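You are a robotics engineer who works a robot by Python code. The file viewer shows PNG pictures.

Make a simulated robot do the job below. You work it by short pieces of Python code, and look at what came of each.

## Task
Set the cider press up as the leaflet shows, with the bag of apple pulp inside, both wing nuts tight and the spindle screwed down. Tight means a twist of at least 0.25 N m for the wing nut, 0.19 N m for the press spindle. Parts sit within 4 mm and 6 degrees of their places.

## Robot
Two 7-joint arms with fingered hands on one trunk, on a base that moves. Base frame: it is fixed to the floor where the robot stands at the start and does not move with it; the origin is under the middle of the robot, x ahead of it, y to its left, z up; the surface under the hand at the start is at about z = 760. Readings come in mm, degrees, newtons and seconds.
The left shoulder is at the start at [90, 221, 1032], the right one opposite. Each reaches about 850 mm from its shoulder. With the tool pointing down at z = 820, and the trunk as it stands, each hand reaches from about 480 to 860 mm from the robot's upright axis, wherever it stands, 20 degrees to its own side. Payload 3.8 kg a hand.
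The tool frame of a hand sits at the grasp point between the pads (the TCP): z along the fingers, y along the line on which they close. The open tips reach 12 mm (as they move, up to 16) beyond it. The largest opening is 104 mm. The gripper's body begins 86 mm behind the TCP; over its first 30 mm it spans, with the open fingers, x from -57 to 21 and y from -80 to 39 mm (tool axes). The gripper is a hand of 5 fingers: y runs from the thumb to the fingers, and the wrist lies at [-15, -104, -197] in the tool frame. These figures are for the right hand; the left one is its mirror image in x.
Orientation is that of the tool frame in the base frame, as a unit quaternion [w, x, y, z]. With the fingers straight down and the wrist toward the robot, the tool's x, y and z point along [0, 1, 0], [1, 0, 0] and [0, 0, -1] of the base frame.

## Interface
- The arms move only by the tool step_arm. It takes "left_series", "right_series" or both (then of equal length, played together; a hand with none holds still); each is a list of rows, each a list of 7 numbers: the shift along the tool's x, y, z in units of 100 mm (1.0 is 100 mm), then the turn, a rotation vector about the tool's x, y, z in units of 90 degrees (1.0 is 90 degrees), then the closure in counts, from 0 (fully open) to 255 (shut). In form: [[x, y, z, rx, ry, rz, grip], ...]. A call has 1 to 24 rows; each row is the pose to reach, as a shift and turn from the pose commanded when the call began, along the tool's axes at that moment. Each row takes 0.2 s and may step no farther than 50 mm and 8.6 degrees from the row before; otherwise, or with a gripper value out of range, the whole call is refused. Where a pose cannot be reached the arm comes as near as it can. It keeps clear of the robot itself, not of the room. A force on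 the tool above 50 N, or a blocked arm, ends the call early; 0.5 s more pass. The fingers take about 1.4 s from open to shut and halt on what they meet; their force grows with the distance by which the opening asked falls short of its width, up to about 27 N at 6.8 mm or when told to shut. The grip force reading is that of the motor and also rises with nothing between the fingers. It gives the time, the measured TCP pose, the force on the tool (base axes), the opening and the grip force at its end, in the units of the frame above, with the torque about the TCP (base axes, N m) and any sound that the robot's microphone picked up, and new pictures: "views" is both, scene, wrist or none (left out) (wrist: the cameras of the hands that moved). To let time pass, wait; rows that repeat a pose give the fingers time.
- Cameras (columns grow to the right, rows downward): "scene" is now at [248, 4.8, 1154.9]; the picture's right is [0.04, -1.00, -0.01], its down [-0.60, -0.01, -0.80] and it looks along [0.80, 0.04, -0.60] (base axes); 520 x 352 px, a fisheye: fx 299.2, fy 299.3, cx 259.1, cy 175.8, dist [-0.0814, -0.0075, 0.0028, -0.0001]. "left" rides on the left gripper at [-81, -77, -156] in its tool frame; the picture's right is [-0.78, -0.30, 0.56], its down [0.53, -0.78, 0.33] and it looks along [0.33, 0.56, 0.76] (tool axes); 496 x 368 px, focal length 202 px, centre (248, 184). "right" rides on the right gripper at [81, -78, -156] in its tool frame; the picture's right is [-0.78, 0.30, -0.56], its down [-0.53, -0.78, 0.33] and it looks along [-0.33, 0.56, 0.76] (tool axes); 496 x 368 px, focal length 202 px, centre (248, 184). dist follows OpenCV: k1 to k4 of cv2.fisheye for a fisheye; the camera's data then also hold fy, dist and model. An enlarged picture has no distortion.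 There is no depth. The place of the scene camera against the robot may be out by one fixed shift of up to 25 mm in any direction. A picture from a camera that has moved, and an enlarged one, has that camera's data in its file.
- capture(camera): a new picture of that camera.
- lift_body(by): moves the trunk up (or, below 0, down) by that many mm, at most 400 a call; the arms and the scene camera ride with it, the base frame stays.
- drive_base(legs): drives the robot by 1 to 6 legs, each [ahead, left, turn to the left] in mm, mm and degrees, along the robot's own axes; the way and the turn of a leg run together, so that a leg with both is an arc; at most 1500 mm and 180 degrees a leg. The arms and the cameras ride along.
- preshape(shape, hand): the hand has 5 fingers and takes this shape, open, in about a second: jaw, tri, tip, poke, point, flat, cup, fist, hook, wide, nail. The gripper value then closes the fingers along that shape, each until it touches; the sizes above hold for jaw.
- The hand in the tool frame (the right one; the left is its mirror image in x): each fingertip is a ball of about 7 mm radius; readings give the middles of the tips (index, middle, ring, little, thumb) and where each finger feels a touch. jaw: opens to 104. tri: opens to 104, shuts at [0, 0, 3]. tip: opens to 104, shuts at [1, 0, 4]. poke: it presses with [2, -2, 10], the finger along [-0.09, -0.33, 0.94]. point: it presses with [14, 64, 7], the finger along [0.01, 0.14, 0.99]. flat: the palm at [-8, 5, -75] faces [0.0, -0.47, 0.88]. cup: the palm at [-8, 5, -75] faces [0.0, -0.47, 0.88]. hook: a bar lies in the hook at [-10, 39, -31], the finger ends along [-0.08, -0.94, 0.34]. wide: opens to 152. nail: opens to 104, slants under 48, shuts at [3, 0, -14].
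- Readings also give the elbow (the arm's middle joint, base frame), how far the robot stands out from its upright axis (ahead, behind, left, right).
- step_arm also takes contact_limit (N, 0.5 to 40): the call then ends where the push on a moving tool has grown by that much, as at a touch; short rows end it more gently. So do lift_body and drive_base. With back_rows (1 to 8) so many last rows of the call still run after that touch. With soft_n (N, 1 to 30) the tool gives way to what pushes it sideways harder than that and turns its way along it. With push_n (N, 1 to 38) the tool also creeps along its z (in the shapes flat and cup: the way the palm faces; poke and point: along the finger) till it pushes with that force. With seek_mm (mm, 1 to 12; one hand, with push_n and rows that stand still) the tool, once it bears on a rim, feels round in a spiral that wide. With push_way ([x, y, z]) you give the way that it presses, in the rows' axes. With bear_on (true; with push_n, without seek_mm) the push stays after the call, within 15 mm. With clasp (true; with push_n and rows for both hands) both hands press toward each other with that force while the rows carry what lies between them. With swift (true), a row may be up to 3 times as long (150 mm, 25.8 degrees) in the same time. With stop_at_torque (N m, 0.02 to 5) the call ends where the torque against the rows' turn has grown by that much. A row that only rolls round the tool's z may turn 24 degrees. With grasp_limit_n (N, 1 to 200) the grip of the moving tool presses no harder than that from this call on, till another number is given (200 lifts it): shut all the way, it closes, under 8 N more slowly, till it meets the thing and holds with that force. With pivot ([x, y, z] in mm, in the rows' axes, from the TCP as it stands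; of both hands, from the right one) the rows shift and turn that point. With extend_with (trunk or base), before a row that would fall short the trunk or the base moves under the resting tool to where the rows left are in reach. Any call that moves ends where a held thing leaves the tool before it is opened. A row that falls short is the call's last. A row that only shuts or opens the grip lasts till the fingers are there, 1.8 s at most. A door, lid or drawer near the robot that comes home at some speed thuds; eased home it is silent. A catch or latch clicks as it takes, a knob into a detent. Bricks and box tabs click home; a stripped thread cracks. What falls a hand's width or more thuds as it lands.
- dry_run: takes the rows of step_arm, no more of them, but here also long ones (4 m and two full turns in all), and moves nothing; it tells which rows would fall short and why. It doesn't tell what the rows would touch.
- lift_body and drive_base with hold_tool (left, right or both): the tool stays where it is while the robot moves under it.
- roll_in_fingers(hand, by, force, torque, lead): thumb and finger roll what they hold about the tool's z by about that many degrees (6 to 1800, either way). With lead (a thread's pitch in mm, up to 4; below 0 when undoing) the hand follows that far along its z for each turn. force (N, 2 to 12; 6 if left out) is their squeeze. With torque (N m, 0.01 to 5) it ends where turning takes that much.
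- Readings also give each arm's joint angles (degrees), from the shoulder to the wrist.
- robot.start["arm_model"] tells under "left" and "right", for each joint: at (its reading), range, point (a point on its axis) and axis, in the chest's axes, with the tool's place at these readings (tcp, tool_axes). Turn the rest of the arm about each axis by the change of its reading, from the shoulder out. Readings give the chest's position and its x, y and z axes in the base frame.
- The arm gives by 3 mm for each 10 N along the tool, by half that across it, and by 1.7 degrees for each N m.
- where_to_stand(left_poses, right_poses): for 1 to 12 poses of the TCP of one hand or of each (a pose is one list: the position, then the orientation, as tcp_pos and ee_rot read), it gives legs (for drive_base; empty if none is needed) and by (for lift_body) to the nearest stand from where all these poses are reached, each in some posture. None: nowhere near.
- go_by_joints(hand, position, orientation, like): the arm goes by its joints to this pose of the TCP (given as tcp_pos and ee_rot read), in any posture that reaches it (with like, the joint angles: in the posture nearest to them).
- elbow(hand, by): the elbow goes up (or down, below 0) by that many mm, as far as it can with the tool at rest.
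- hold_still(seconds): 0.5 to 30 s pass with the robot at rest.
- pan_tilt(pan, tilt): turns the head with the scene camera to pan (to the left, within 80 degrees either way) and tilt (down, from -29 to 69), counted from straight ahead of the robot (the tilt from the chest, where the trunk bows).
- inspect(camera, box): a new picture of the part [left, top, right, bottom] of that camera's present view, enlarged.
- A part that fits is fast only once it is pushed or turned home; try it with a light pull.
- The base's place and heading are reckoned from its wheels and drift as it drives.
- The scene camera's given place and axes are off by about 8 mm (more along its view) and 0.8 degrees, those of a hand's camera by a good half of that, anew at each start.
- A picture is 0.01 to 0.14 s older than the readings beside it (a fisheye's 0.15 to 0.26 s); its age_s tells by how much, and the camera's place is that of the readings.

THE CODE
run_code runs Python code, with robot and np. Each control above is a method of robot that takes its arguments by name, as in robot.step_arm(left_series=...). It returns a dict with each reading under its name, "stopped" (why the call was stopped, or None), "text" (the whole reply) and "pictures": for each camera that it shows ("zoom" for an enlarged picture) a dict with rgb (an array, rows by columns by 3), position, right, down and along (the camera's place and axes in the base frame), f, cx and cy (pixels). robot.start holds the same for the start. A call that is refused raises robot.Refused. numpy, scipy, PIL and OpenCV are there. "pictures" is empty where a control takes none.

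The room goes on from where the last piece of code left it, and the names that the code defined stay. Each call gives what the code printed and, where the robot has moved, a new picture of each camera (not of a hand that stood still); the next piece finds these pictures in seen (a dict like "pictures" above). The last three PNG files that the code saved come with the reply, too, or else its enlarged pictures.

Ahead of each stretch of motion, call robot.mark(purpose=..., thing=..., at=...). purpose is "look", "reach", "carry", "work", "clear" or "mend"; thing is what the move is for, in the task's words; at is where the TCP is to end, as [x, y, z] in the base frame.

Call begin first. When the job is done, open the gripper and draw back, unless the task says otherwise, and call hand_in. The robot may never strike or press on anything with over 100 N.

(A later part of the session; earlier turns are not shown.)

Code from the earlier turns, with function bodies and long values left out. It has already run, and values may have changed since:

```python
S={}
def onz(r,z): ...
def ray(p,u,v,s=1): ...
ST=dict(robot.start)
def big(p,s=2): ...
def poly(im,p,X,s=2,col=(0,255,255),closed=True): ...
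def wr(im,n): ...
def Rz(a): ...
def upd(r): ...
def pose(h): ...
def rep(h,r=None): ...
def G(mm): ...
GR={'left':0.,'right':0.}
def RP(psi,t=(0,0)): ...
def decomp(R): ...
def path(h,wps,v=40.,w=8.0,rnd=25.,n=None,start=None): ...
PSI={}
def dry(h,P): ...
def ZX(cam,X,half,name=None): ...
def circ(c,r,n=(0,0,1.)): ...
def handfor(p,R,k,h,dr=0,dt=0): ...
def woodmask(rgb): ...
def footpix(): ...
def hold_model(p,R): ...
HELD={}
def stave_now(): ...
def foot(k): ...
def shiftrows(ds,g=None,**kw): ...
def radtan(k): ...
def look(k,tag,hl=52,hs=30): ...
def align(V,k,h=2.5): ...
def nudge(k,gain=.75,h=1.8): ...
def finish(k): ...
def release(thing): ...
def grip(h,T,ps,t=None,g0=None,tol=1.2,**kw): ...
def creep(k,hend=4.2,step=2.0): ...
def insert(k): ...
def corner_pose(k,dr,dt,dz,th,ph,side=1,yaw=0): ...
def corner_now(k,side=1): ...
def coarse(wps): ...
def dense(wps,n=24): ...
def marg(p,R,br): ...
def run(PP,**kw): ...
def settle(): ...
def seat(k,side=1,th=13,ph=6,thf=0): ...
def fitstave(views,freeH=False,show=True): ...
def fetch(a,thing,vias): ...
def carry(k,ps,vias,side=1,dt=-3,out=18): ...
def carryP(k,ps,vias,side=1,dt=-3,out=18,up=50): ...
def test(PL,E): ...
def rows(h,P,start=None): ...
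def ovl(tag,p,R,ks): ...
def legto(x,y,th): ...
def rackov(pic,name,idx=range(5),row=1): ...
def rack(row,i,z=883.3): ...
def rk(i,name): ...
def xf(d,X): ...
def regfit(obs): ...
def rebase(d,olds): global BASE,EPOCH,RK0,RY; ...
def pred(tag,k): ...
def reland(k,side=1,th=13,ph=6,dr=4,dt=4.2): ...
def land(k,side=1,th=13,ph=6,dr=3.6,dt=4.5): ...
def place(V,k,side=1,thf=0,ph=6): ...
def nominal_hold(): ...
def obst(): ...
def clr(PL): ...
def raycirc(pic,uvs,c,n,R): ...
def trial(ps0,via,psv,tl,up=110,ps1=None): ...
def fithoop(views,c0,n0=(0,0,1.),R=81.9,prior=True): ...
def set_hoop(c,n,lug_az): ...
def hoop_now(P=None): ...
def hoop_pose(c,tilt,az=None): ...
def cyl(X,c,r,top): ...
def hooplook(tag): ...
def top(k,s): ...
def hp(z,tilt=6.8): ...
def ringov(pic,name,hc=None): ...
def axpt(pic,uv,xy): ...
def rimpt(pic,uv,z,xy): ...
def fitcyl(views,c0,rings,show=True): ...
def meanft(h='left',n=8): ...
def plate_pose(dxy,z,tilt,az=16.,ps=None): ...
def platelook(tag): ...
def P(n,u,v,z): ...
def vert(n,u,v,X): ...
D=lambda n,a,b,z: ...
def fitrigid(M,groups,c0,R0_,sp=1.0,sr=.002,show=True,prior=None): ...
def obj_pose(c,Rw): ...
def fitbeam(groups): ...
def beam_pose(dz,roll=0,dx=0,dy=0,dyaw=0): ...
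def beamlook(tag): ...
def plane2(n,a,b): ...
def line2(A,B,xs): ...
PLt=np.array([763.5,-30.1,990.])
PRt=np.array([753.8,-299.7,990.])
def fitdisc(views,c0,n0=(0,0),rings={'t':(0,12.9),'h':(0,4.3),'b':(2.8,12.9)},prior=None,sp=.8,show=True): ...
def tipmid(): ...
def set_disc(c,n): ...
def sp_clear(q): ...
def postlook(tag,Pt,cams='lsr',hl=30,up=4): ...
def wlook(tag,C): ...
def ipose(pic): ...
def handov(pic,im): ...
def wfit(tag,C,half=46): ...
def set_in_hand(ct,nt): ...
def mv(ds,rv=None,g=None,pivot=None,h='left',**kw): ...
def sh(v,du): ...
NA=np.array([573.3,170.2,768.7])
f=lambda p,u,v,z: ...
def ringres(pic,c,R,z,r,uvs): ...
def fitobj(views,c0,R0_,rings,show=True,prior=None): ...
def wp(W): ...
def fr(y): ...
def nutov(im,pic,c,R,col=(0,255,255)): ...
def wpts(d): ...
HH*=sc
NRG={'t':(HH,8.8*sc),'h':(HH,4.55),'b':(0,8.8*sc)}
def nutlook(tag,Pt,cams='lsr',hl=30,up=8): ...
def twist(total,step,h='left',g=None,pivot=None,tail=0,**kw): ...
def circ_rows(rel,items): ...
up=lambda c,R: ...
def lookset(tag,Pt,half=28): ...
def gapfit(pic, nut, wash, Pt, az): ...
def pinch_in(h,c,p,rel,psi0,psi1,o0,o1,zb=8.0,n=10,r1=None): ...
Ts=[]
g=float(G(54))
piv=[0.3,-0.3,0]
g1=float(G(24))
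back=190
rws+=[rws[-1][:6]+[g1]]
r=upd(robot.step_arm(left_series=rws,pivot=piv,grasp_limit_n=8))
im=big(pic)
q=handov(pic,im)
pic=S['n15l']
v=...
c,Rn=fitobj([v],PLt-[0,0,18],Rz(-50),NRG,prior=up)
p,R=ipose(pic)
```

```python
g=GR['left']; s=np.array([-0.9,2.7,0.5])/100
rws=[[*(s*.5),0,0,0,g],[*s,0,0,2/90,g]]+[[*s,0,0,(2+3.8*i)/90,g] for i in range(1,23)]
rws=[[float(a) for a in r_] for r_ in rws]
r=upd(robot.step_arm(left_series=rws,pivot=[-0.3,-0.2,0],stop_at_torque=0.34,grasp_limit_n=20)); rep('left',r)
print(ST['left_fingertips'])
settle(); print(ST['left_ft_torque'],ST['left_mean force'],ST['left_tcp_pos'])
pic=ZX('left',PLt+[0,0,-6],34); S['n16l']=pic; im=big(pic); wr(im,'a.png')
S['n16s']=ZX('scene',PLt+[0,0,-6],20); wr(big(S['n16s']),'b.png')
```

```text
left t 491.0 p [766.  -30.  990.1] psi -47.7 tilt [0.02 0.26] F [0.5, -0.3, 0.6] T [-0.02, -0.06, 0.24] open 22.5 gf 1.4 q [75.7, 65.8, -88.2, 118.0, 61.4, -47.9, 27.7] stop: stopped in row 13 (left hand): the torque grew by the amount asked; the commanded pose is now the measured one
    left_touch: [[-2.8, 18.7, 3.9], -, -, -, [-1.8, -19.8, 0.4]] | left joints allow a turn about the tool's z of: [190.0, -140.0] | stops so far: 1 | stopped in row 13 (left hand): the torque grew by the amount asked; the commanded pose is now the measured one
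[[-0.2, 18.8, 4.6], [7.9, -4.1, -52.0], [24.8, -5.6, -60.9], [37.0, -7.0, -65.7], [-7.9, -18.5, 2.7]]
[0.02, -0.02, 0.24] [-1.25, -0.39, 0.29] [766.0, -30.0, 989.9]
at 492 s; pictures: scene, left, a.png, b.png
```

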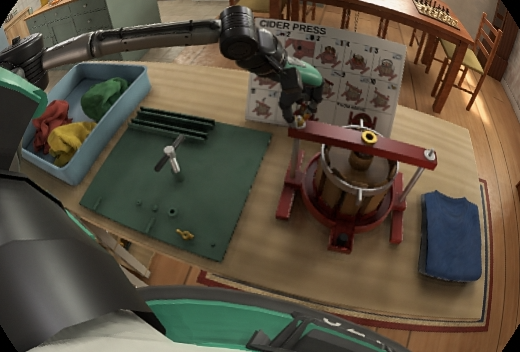

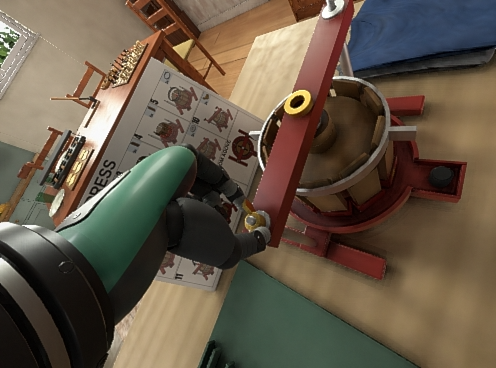

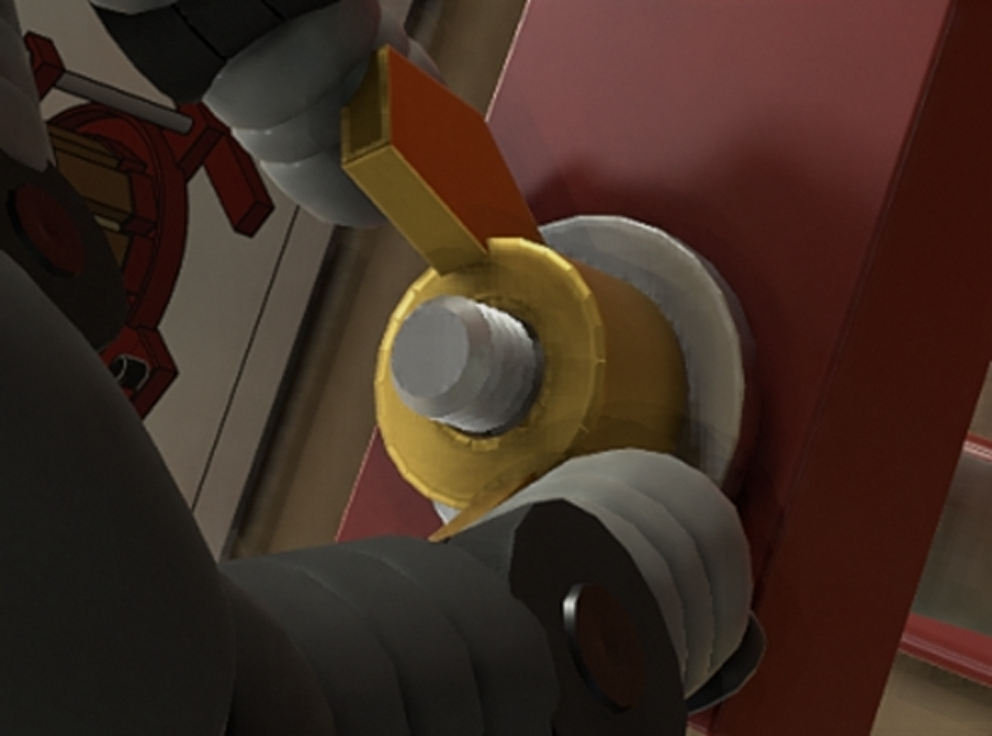

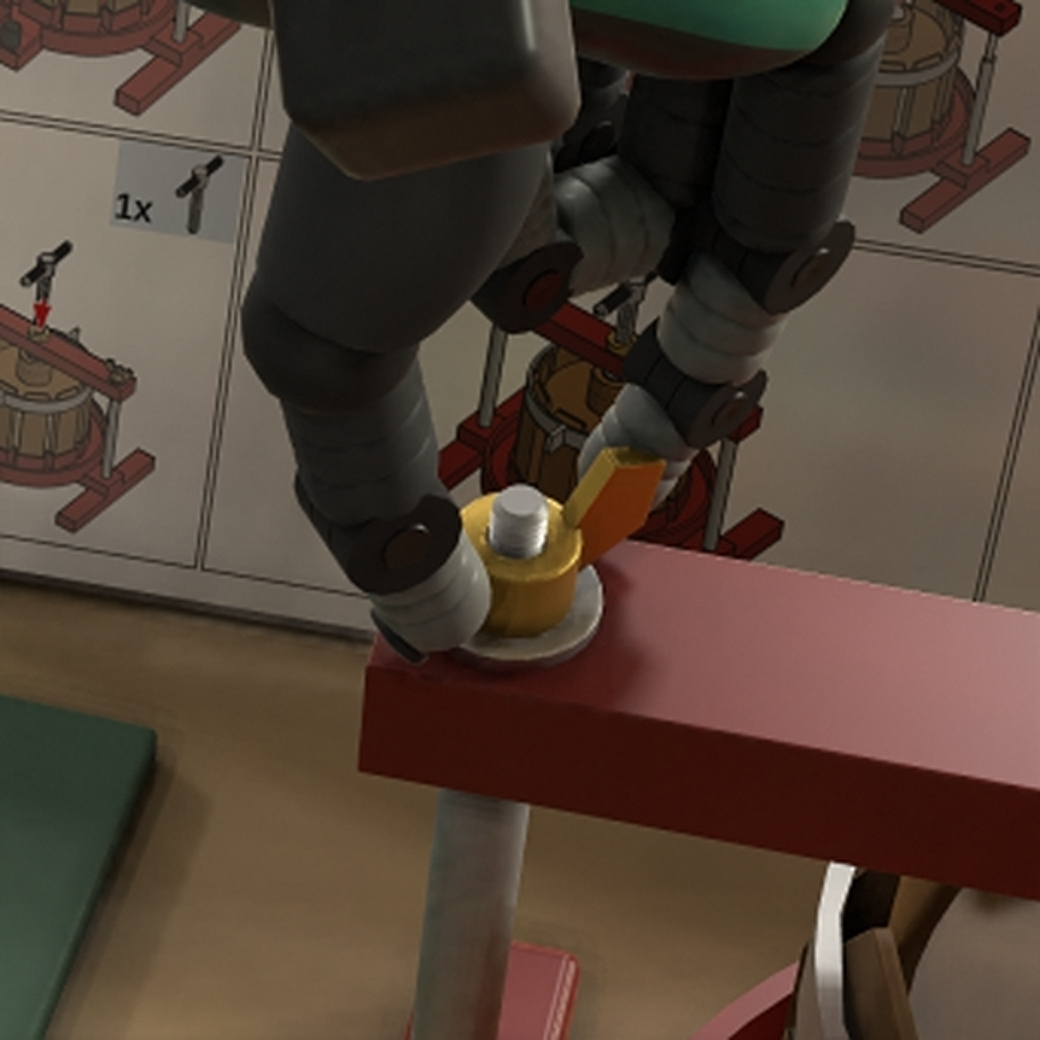

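```python
r=twist(15,2.5,pivot=[-0.3,-0.2,0],tail=1,stop_at_torque=0.22)
Ts=[ST['left_ft_torque']]
settle(); Ts.append(ST['left_ft_torque']); print(Ts,ST['left_mean force'],ST['left_fingertips'])
S['n17l']=ZX('left',PLt+[0,0,-6],34); S['n17s']=ZX('scene',PLt+[0,0,-6],20); wr(big(S['n17l']),'a.png'); wr(big(S['n17s']),'b.png')
```

```text
left t 493.9 p [766.5 -28.5 989. ] psi -62.3 tilt [0.17 0.28] F [-0.8, -1.1, 0.4] T [0.0, -0.03, 0.41] open 22.9 gf 0.3 q [76.1, 65.5, -87.7, 113.2, 78.0, -44.9, 1.6] stop: None
    left_touch: [[-2.1, 18.5, 2.9], -, -, -, [-4.0, -19.5, -1.9]] | left joints allow a turn about the tool's z of: [170.0, -160.0] | stops so far: 1
[[0.0, -0.03, 0.41], [0.01, -0.05, 0.41]] [-1.05, -0.17, 0.0] [[-0.1, 20.4, 4.0], [8.4, -4.1, -48.9], [24.4, -6.0, -57.0], [36.6, -8.1, -63.4], [-9.3, -16.8, 3.0]]
at 494 s; pictures: scene, left, a.png, b.png
```

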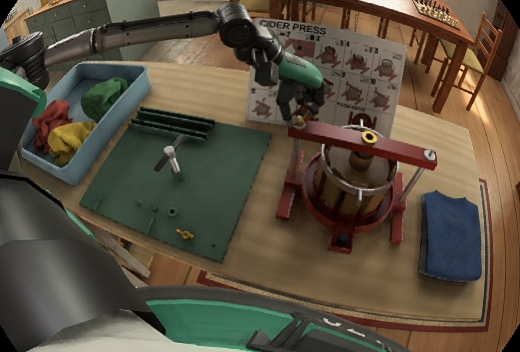

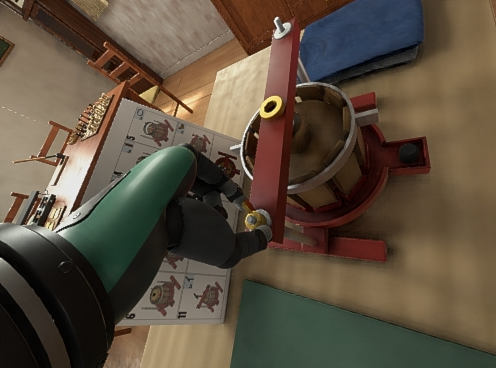

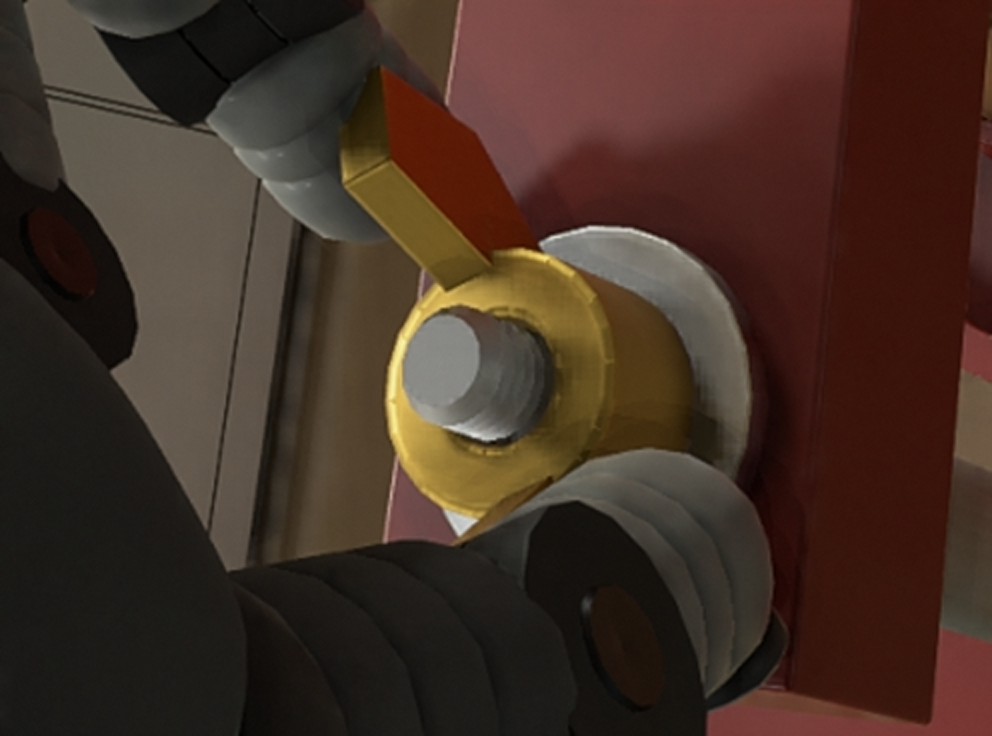

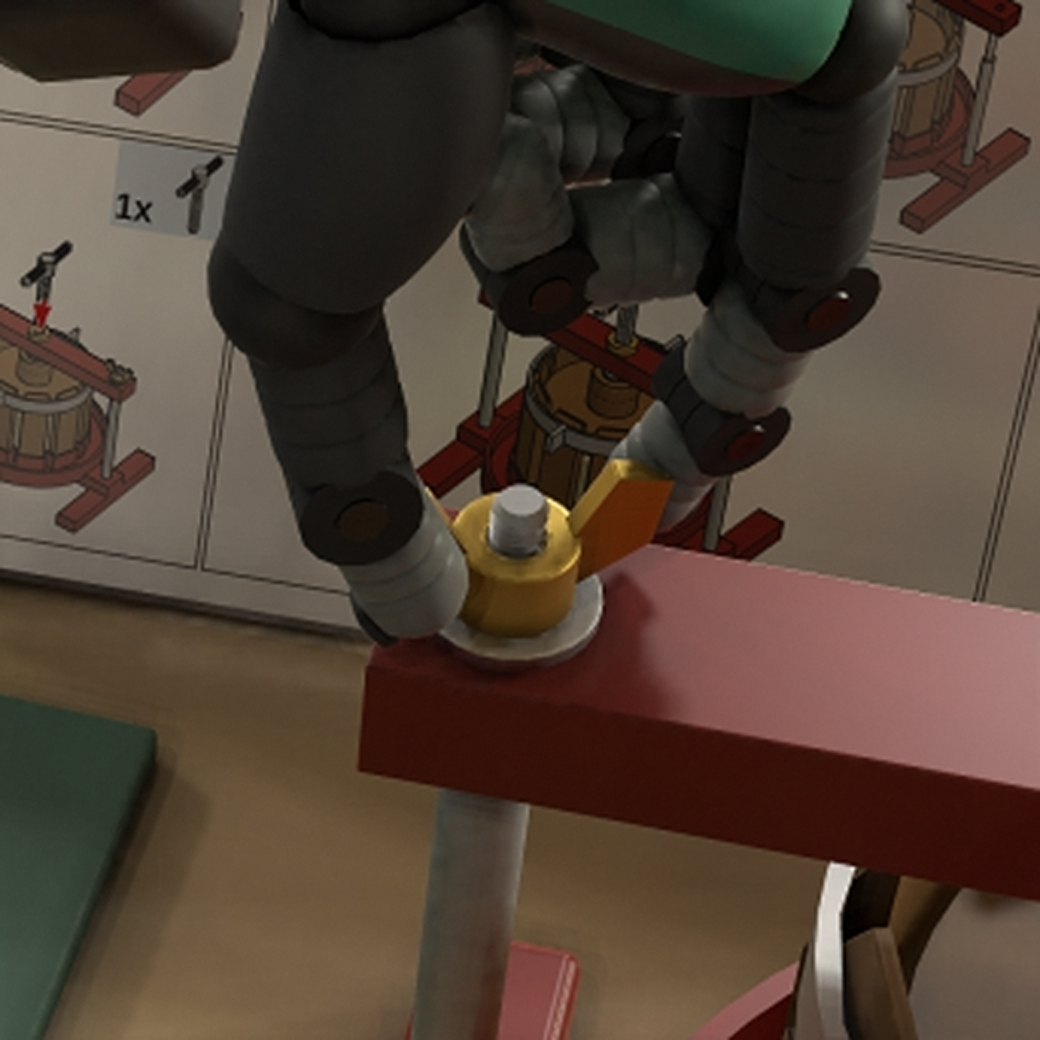

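```python
g=float(G(28))
robot.mark(purpose='clear',thing='wing nut',at=[760,-25,1025])
mv([np.zeros(3),np.zeros(3),np.array([0,0,3.]),np.array([0,0,16.])],rv=[[0,0,8.],[0,0,16.],[0,0,21.],[0,0,21.]],g=g)
robot.mark(purpose='reach',thing='wing nut',at=[573,170.3,782])
pA=np.array([573.0,170.5,782.])
wps=[(np.array([758,-18,1030.]),-42,(0,0),g),(np.array([690,70,985.]),-48,(0,0),g),(np.array([600,150,880.]),-54,(0,0),g),(pA+[0,0,55],-55,(0,0),g),(pA+[0,0,30],-55,(0,0),g)]
PL=path('left',wps,v=38,w=7); PL=PL+[PL[-1]]
for q in PL: print(np.round(q[0]),round(q[3]),end=' | ')
dry('left',PL+[(pA,RP(-55),g,-55)])
```

```text
left t 495.9 p [ 767.3  -27.8 1003.9] psi -42.4 tilt [0.36 0.03] F [-0.1, 0.1, -0.1] T [-0.01, -0.03, -0.01] open 26.4 gf 0.0 q [75.7, 65.9, -85.7, 120.1, 58.8, -52.6, 35.1] stop: None
    left joints allow a turn about the tool's z of: [190.0, -140.0] | stops so far: 1
[ 760.  -20. 1019.] -42 | [ 744.    1. 1020.] -43 | [ 724.   26. 1007.] -45 | [704.  52. 994.] -47 | [684.  75. 978.] -48 | [665.  93. 955.] -50 | [645. 110. 932.] -51 | [625. 128. 909.] -52 | [606. 145. 886.] -54 | [588. 159. 860.] -54 | [575. 169. 832.] -55 | [573. 170. 812.] -55 | [573. 170. 812.] -55 | dry left 14 every row is in reach | left fingertips at the last pose, as now bent (base frame): [[584.0, 151.0, 778.0], [577.0, 176.0, 829.0], [588.0, 188.0, 837.0], [597.0, 196.0, 844.0], [560.0, 187.0, 779.0]]
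at 496 s; pictures: scene, left
```

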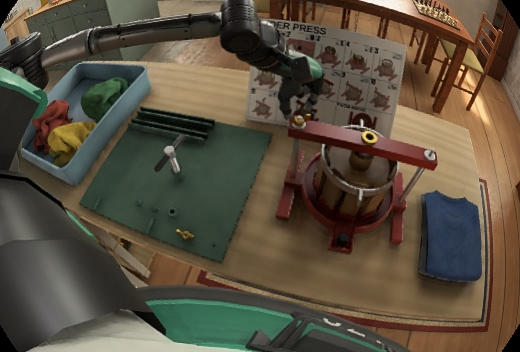

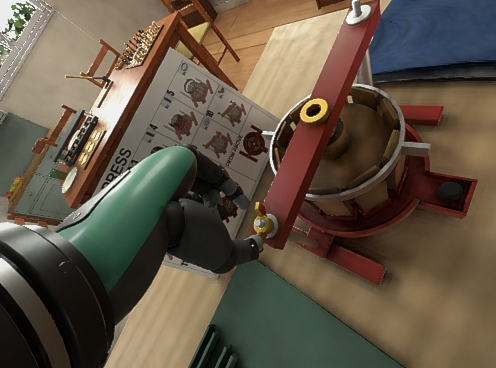

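```python
run({'left':PL}); settle()
pic=ZX('left',NA+[0,0,20],46); S['o1l']=pic
im=big(pic); handov(pic,im); nutov(im,pic,NA,Rz(85.3)); wr(im,'a.png')
print(ST['left_fingertips'])
S['o1s']=ZX('scene',PLt+[0,0,-6],20); wr(big(S['o1s']),'b.png')
```

```text
left t 498.7 p [568.9 169.8 813.8] psi -55.0 tilt [-0.29  0.15] F [-0.5, -0.4, 0.2] T [-0.01, -0.01, 0.0] open 26.7 gf 0.0 q [75.8, 101.0, -134.7, 125.7, 25.1, -5.8, 23.8] stop: None
    left joints allow a turn about the tool's z of: [0.0, 0.0] | stops so far: 1
[[-0.2, 20.7, 3.3], [8.8, -2.9, -47.3], [24.6, -7.2, -55.2], [37.1, -7.8, -61.6], [-0.1, -21.9, 2.6]]
at 499 s; pictures: scene, left, a.png, b.png
```

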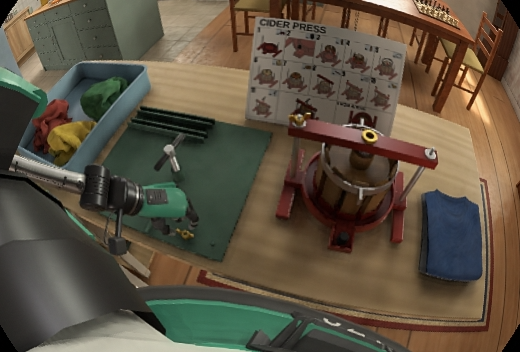

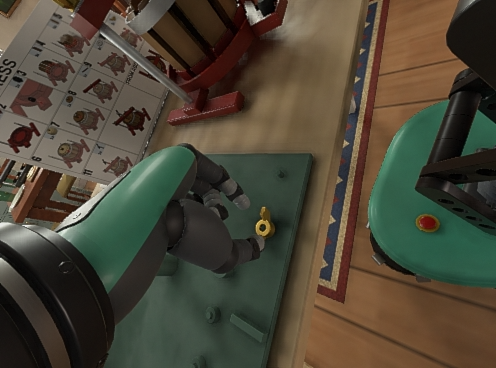

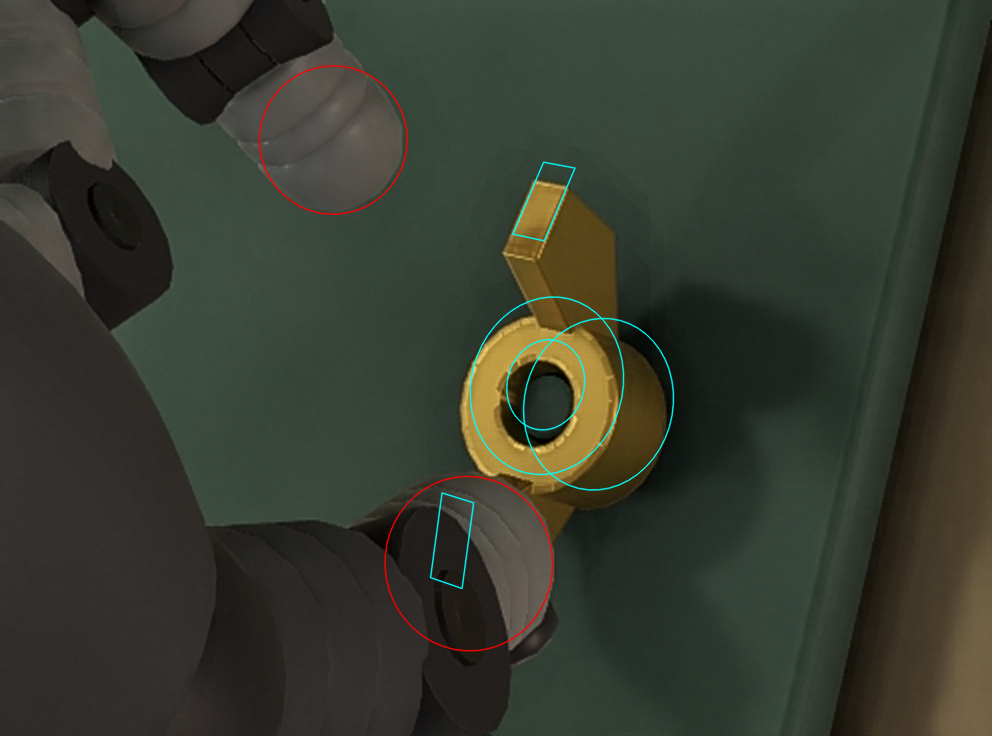

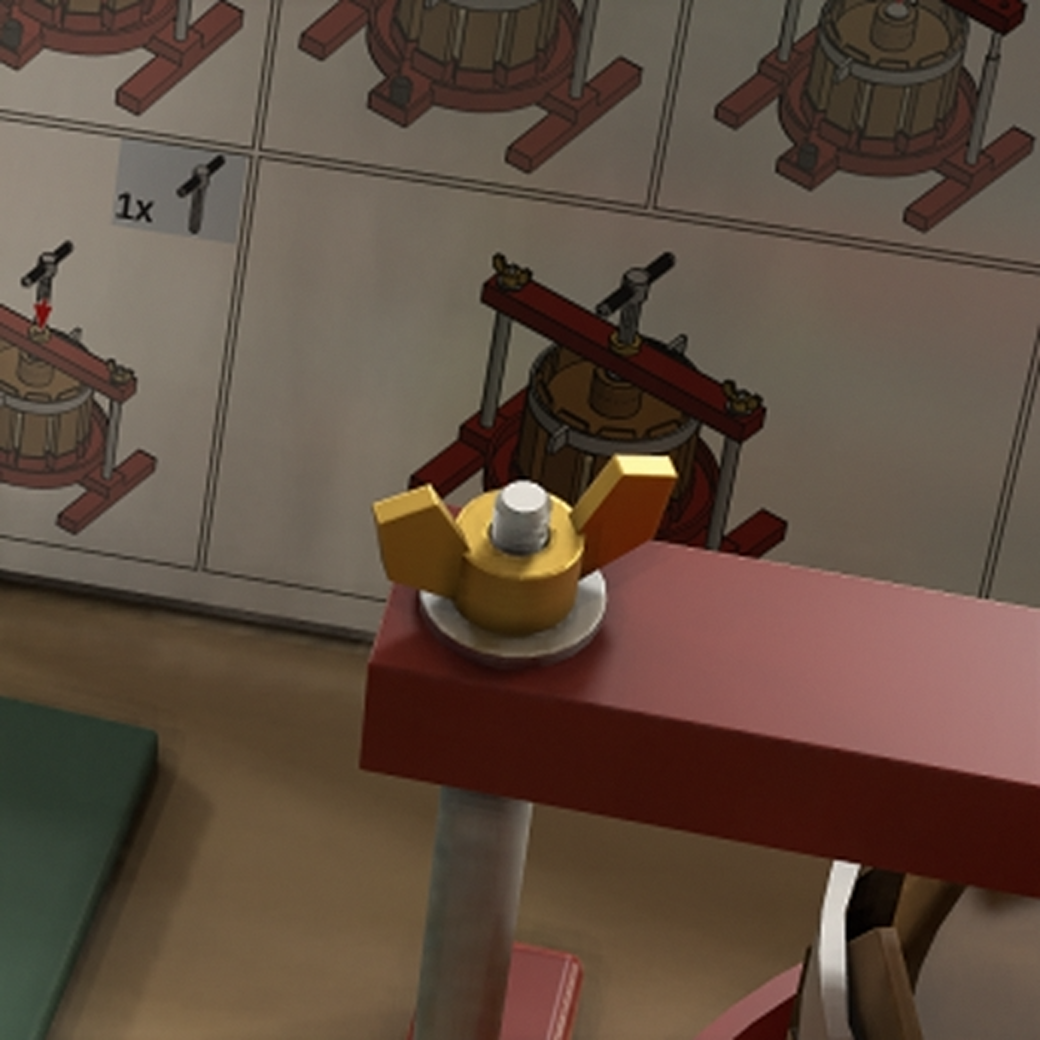

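```python
pic=S['o1l']
v=(pic,{'t':[(535,317),(585,333),(610,372),(617,410),(603,452),(575,483),(540,493),(490,473),(461,415),(468,370),(495,333)],'b':[(650,365),(667,420),(650,472),(620,502),(585,510)],
 'pts':wpts({'no+':(535,181),'no-':(568,187),'ni-':(537,260),'ni+':(503,253)})})
c,Rn=fitobj([v],NA,Rz(-94.7),NRG,prior=up)
p,R=ipose(pic); print('nut in tool',R.T@(c-p),p)
c2=onz(ray(pic,539,405,2),768.7+HH); print(c2,R.T@(c2-p))
```

```text
c [573.   172.4  770.07] n [-0.  0.  1.] tilt 0.1 az -94.9 rms 1.42
nut in tool [ 3.02  0.18 44.34] [570.2  170.92 814.4 ]
[573.57 172.32 779.53] [ 3.47  0.61 34.88]
at 499 s; pictures: none, as the robot has not moved
```

```python
p,R=pose('left')
dxy=R@np.array([3.3,0.6,0]); dxy[2]=0
zs=[5,11,17,22,26,29,31,32.2]
ds=[dxy*min(1,(i+1)/2)+[0,0,-z] for i,z in enumerate(zs)]
mv(ds,contact_limit=2.5)
pic=ZX('left',tipmid(),36); S['o2l']=pic
im=big(pic); q=handov(pic,im); poly(im,pic,np.array(q),col=(255,255,0),closed=False); wr(im,'a.png')
```

```text
left t 501.6 p [574.9 167.9 781.9] psi -54.7 tilt [-0.25  0.04] F [0.0, -0.2, 1.2] T [-0.02, 0.01, 0.01] open 27.1 gf 0.1 q [83.3, 92.0, -147.0, 118.9, -44.1, -6.9, 96.7] stop: stopped in row 8 (left hand): the force on the tool changed by as much as was asked; the commanded pose now lies on the row's line, as far along as the tool got
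    left_touch: [[-3.4, 23.4, 13.0], -, -, -, -] | left joints allow a turn about the tool's z of: [260.0, -170.0] | stops so far: 1 | stopped in row 8 (left hand): the force on the tool changed by as much as was asked; the commanded pose now lies on the row's line, as far along as the tool got
at 502 s; pictures: scene, left, a.png
```

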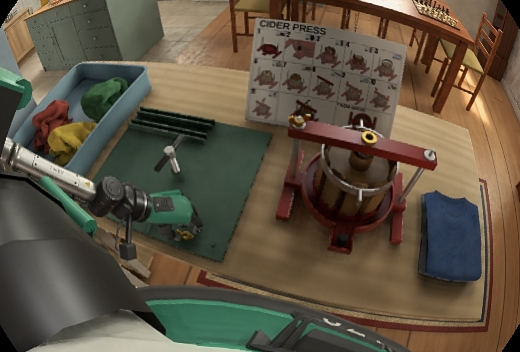

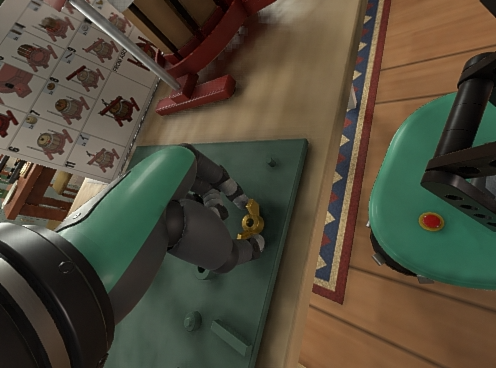

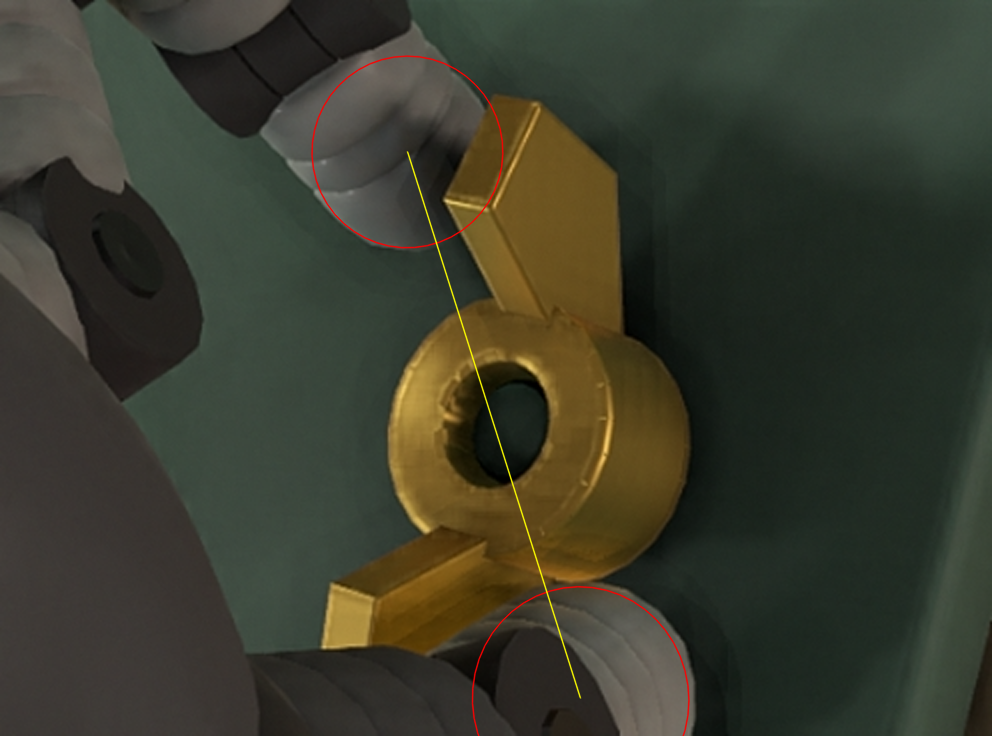

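```python
pic=S['o2l']
v=(pic,{'t':[(490,299),(560,312),(600,360),(614,420),(600,475),(560,525),(388,440),(400,370),(440,318),(400,500),(428,531)],'b':[(665,365),(689,430),(680,500),(645,555),(590,581)],
 'pts':wpts({'no+':(494,96),'no-':(541,102),'ni-':(494,209),'ni+':(445,200),'fi+':(329,585),'fi-':(377,598)})})
c,Rn=fitobj([v],NA,Rz(-94.7),NRG,prior=up)
p,R=ipose(pic); ct=R.T@(c-p); print('nut in tool',ct)
assert abs(ct[0])<1.6 and abs(ct[1])<2.5 and 10<ct[2]<15
mv([np.zeros(3)]*2,g=255,grasp_limit_n=8)
print(ST['left_fingertips'])
robot.mark(purpose='carry',thing='wing nut',at=[754,-300,1005])
mv([np.array([0,0,z]) for z in (2.,5,9,14,22,34)],contact_limit=6)
print(ST['left_fingertips'])
pic=ZX('left',tipmid(),30); S['o3l']=pic
im=big(pic); q=handov(pic,im); wr(im,'a.png')
```

```text
c [572.62 172.14 769.23] n [-0. -0.  1.] tilt 0.2 az -94.6 rms 2.23
nut in tool [-1.08 -2.8  12.26]
Traceback (most recent call last):
  File "code265", line 7, in <module>
    assert abs(ct[0])<1.6 and abs(ct[1])<2.5 and 10<ct[2]<15
           ^^^^^^^^^^^^^^^^^^^^^^^^^^^^^^^^^^^^^^^^^^^^^^^^^
AssertionError
at 502 s; pictures: none, as the robot has not moved
```

```python
p,R=pose('left'); d=R@np.array([-0.8,-2.5,-0.5])
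mv([d*.6,d,d,d],g=[GR['left'],GR['left'],255,255],grasp_limit_n=8)
print(ST['left_fingertips'])
robot.mark(purpose='carry',thing='wing nut',at=[754,-300,1005])
mv([np.array([0,0,z]) for z in (2.,5,9,14,22,34)],contact_limit=6)
print(ST['left_fingertips'])
pic=ZX('left',tipmid(),30); S['o3l']=pic
im=big(pic); q=handov(pic,im); wr(im,'a.png')
```

```text
left t 503.8 p [572.6 172.5 780.5] psi -54.7 tilt [-0.14  0.07] F [0.2, -0.4, -0.1] T [0.01, -0.01, 0.01] open 13.7 gf 8.1 q [83.1, 92.7, -146.9, 119.1, -43.9, -6.7, 95.9] stop: None
    left_mean force: [0.03, -0.01, 0.0] | left_touch: [[0.4, 8.8, 4.2], -, -, -, [-0.1, -9.3, 2.6]] | right_mean force: [-0.05, -0.15, -0.12] | left joints allow a turn about the tool's z of: [260.0, -170.0] | stops so far: 1
[[-1.1, 14.2, 4.2], [9.0, -2.9, -53.8], [24.1, -6.3, -62.6], [36.2, -8.1, -66.3], [-0.3, -13.7, 2.4]]
left t 506.0 p [573.4 170.8 815.3] psi -54.7 tilt [-0.18  0.18] F [-0.2, -0.1, 0.0] T [0.02, 0.01, 0.0] open 13.7 gf 7.9 q [53.4, 98.0, -114.1, 125.1, -12.3, -5.3, 64.8] stop: None
    left_touch: [[0.6, 9.5, 4.4], -, -, -, [-0.1, -9.6, 3.2]] | left joints allow a turn about the tool's z of: [0.0, -130.0] | stops so far: 1
[[-1.1, 14.2, 4.2], [8.7, -2.1, -58.9], [24.7, -4.1, -64.8], [36.5, -6.0, -70.5], [-0.3, -13.7, 2.4]]
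at 506 s; pictures: scene, left, a.png
```

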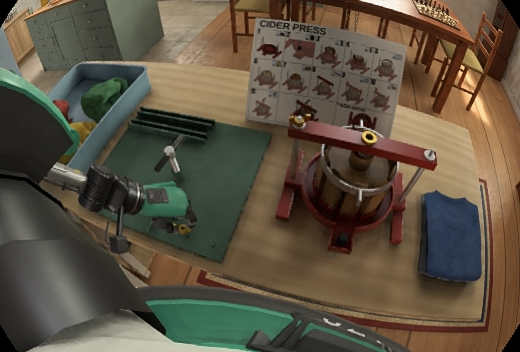

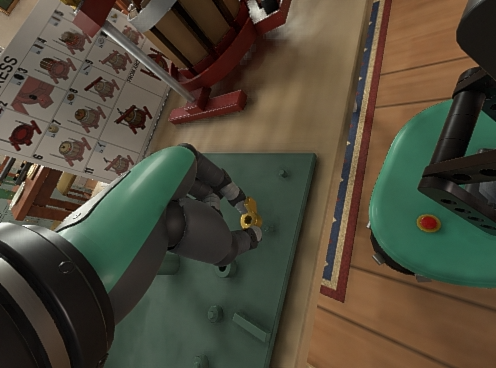

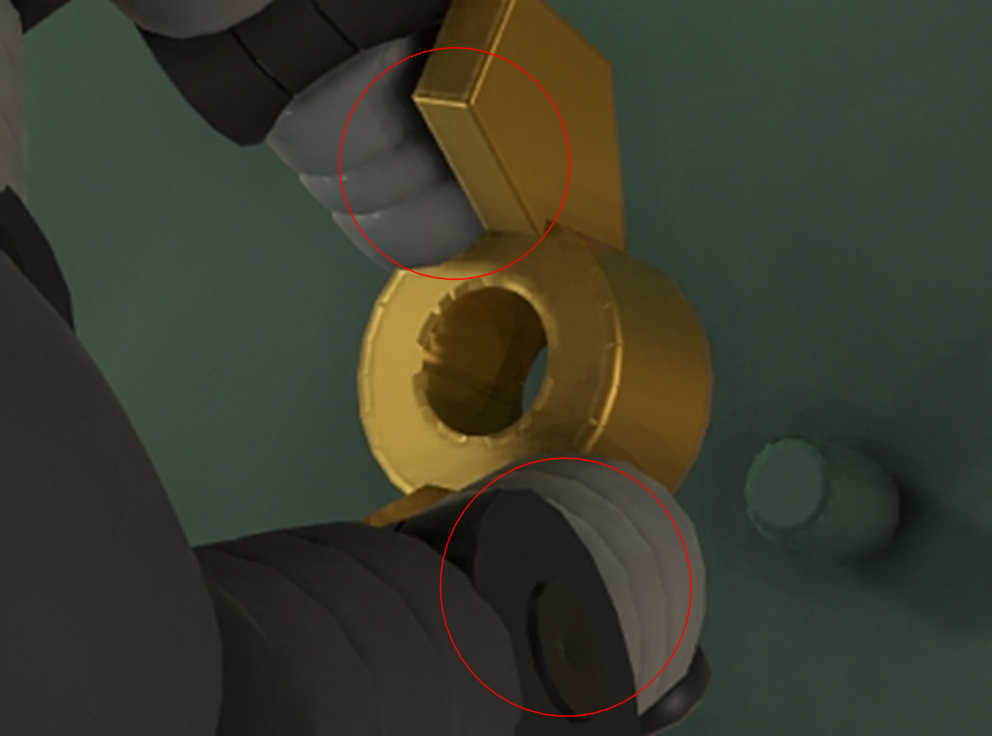

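```python
pic=S['o3l']
v=(pic,{'t':[(520,231),(575,245),(607,290),(622,350),(615,405),(592,450),(358,390),(366,325),(392,277),(372,450),(405,490)],'b':[(670,280),(700,330),(713,385),(700,450),(678,490)],
 'pts':wpts({'ni-':(470,104),'ni+':(414,97)})})
c,Rn=fitobj([v],tipmid()-[0,0,9],Rz(-94.7),NRG)
p,R=ipose(pic); print('nut in tool',R.T@(c-p),R.T@Rn[:,2])
HELD['p']=R.T@(c-p); HELD['R']=R.T@Rn
q=obj_pose(PRt+[0,0,8],Rz(-94.7+54.7-8)); pT=q[0]; ps,tl=decomp(q[1]); print(pT,ps,tl)
wps=[(np.array([606,145,886.]),-54,(0,0),255),(np.array([684,70,985.]),-48,(0,0),255),(np.array([722,-20,1030.]),-40,(0,0),255),(np.array([742,-180,1038.]),-20,tuple(tl),255),(pT+[-2,18,22],ps-2,tuple(tl),255),(pT,ps,tuple(tl),255)]
PL=path('left',wps,v=36,w=7); PL=PL+[PL[-1]]
for q in PL: print(np.round(q[0]),round(q[3]),end=' | ')
dry('left',PL)
```

```text
c [572.54 170.29 803.87] n [-0.04  0.    1.  ] tilt 2.4 az -89.4 rms 3.93
nut in tool [-0.09  0.32 12.23] [-0.03 -0.02 -1.  ]
[ 753.88 -299.25 1010.22] -13.329175993919003 [ 1.37 -1.7 ]
[581. 164. 833.] -55 | [595. 154. 862.] -54 | [610. 141. 890.] -54 | [628. 124. 914.] -52 | [647. 106. 937.] -51 | [665.  88. 961.] -49 | [682.  69. 983.] -48 | [696.  42. 999.] -46 | [ 708.   13. 1013.] -43 | [ 719.  -16. 1027.] -40 | [ 726.  -49. 1031.] -36 | [ 730.  -84. 1033.] -32 | [ 734. -118. 1035.] -28 | [ 739. -152. 1037.] -23 | [ 743. -187. 1037.] -20 | [ 746. -221. 1036.] -18 | [ 749. -256. 1034.] -17 | [ 752. -286. 1024.] -15 | [ 754. -299. 1010.] -13 | [ 754. -299. 1010.] -13 | dry left 20 every row is in reach | left fingertips at the last pose, as now bent (base frame): [[766.0, -304.0, 1005.0], [754.0, -289.0, 1068.0], [756.0, -273.0, 1074.0], [758.0, -261.0, 1080.0], [739.0, -296.0, 1007.0]]
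at 506 s; pictures: scene
```

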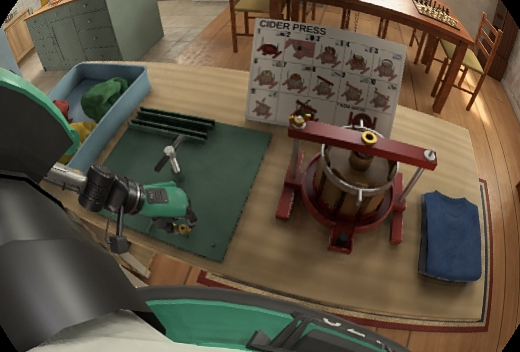

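```python
pT=PRt+[0,0,8]-RP(-10)@HELD['p']
wps=[(np.array([606,145,886.]),-54,(0,0),255),(np.array([684,70,985.]),-48,(0,0),255),(np.array([722,-20,1030.]),-40,(0,0),255),(np.array([742,-180,1038.]),-20,(0,0),255),(pT+[-2,18,22],-12,(0,0),255),(pT,-10,(0,0),255)]
PL=path('left',wps,v=36,w=7); PL=PL+[PL[-1]]
run({'left':PL}); settle()
print(hoop_now()[0])
nutlook('o4',PRt,hl=34)
```

```text
left t 510.4 p [ 753.5 -299.2 1009.5] psi -10.0 tilt [ 0.06 -0.25] F [0.5, 0.4, 0.0] T [0.03, -0.01, 0.01] open 13.6 gf 7.9 q [55.3, -1.5, -59.9, 82.2, 12.3, -94.5, 63.5] stop: None
    left_touch: [[0.3, 9.6, 4.3], -, -, -, [-1.8, -7.2, 3.2]] | left joints allow a turn about the tool's z of: [120.0, -60.0] | stops so far: 1
[ 753.75 -299.51  997.17]
at 511 s; pictures: scene, left, a.png, b.png, c.png
```

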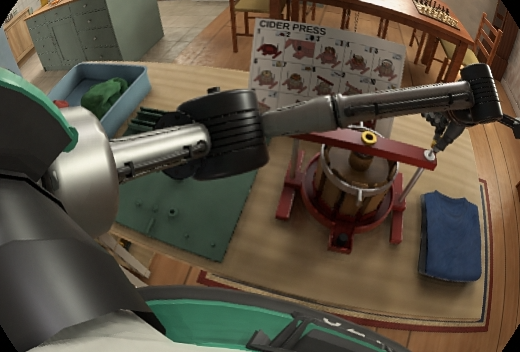

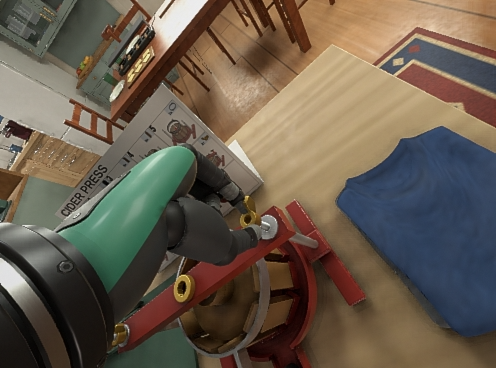

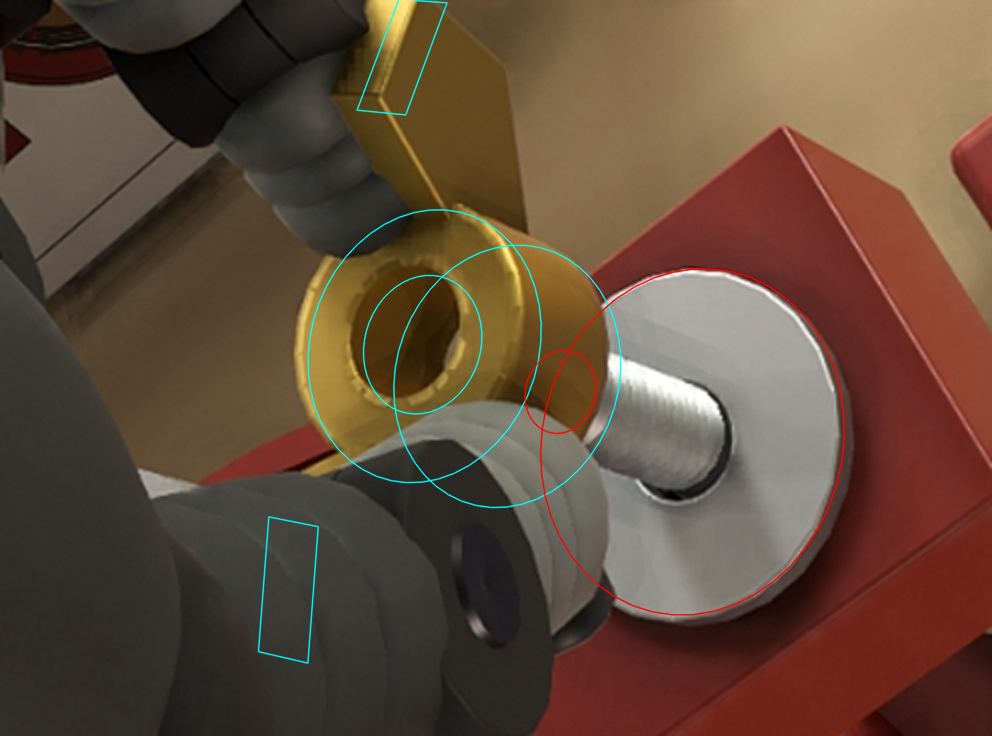

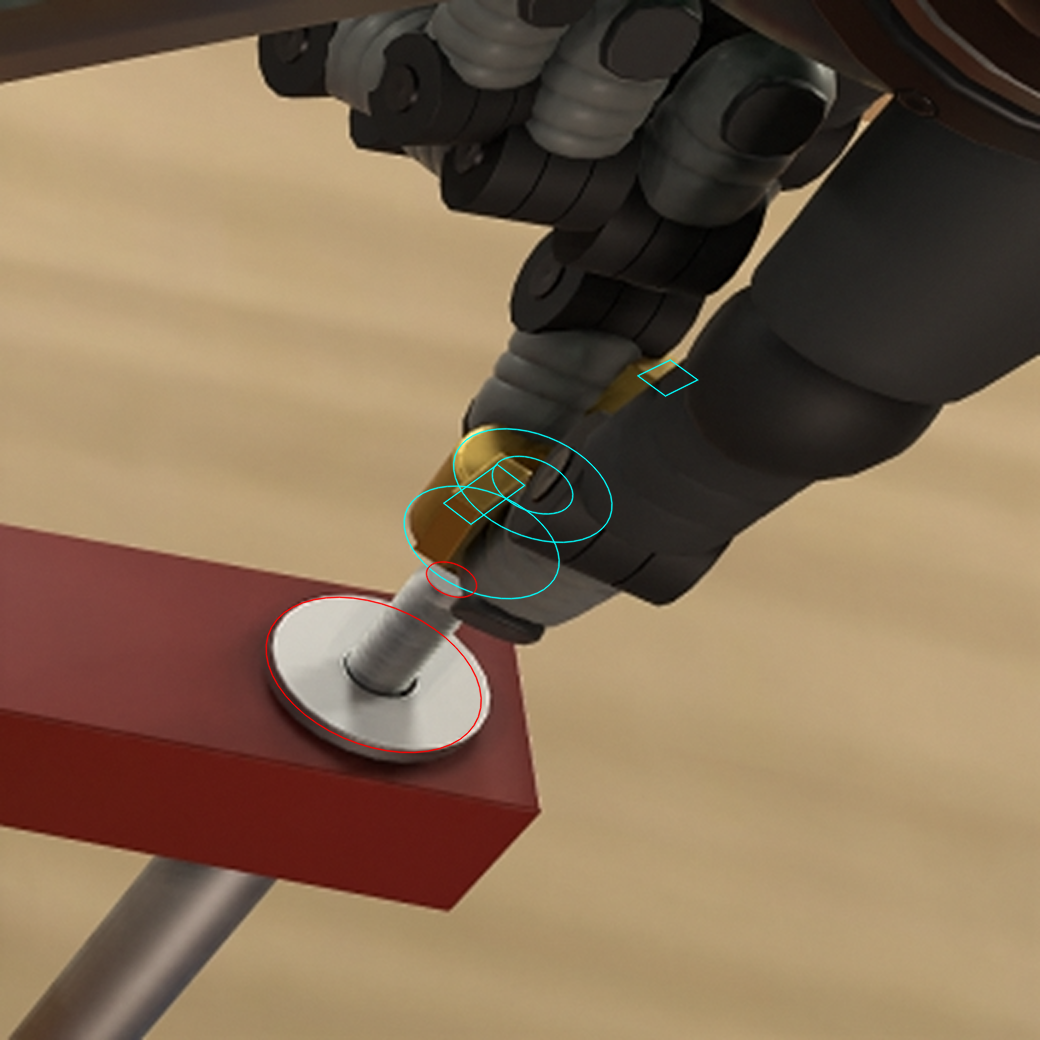

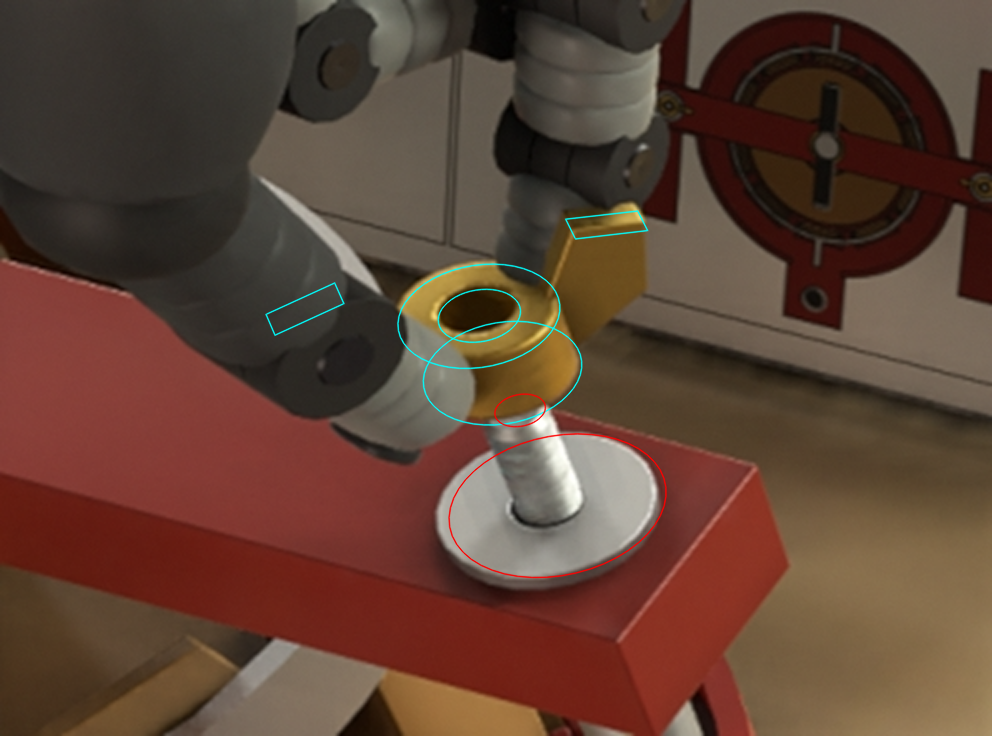

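```python
c0,Rn0=hoop_now()
vl=(S['o4l'],{'du':(-10,-3),'t':[(460,205),(495,228),(517,270),(524,320),(518,360),(500,400),(295,355),(302,300),(328,257),(305,410),(335,450)],'h':[(420,255),(466,315),(400,403),(350,345)],'b':[(575,262),(600,300),(610,350),(603,400),(590,432)],
 'pts':wpts({'ni-':(381,97),'ni+':(333,94)})})
vs=(S['o4s'],{'du':(8,-3),'t':[(455,455),(465,432),(490,425)],'b':[(408,520),(413,542)],'pts':wpts({'fi-':(502,454),'fi+':(531,473)})})
vr=(S['o4r'],{'du':(-7,-1),'t':[(400,305),(420,278),(480,261),(557,315),(535,345),(480,362)],'h':[(480,287),(517,308),(480,335),(440,315)],'b':[(578,365),(560,397),(520,415),(480,419)],'pts':wpts({'ni+':(564,209),'no+':(634,204),'no-':(644,221),'ni-':(573,229)})})
Rg=Rz(-48)
fitobj([vl],c0,Rg,NRG); fitobj([vl,vr],c0,Rg,NRG)
c,Rn=fitobj([vl,vs,vr],c0,Rg,NRG); print(c-PRt)
for v_,nm in((vl,'a'),(vs,'b'),(vr,'c')):
    im=big(v_[0]); im2=np.roll(im,(-int(v_[1]['du'][1]),-int(v_[1]['du'][0])),(0,1)).copy(); nutov(im2,v_[0],c,Rn); poly(im2,v_[0],circ(PRt-[0,0,18.7],4),col=(255,0,0)); wr(im2,nm+'.png')
```

```text
c [ 753.02 -300.41  998.9 ] n [ 0.02 -0.    1.  ] tilt 1.2 az -42.6 rms 1.66
c [ 753.99 -299.74  997.23] n [ 0.02 -0.01  1.  ] tilt 1.4 az -41.7 rms 1.98
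c [ 754.42 -299.44  996.6 ] n [ 0.02 -0.01  1.  ] tilt 1.3 az -41.3 rms 6.66
[0.62 0.26 6.6 ]
at 511 s; pictures: a.png, b.png, c.png
```

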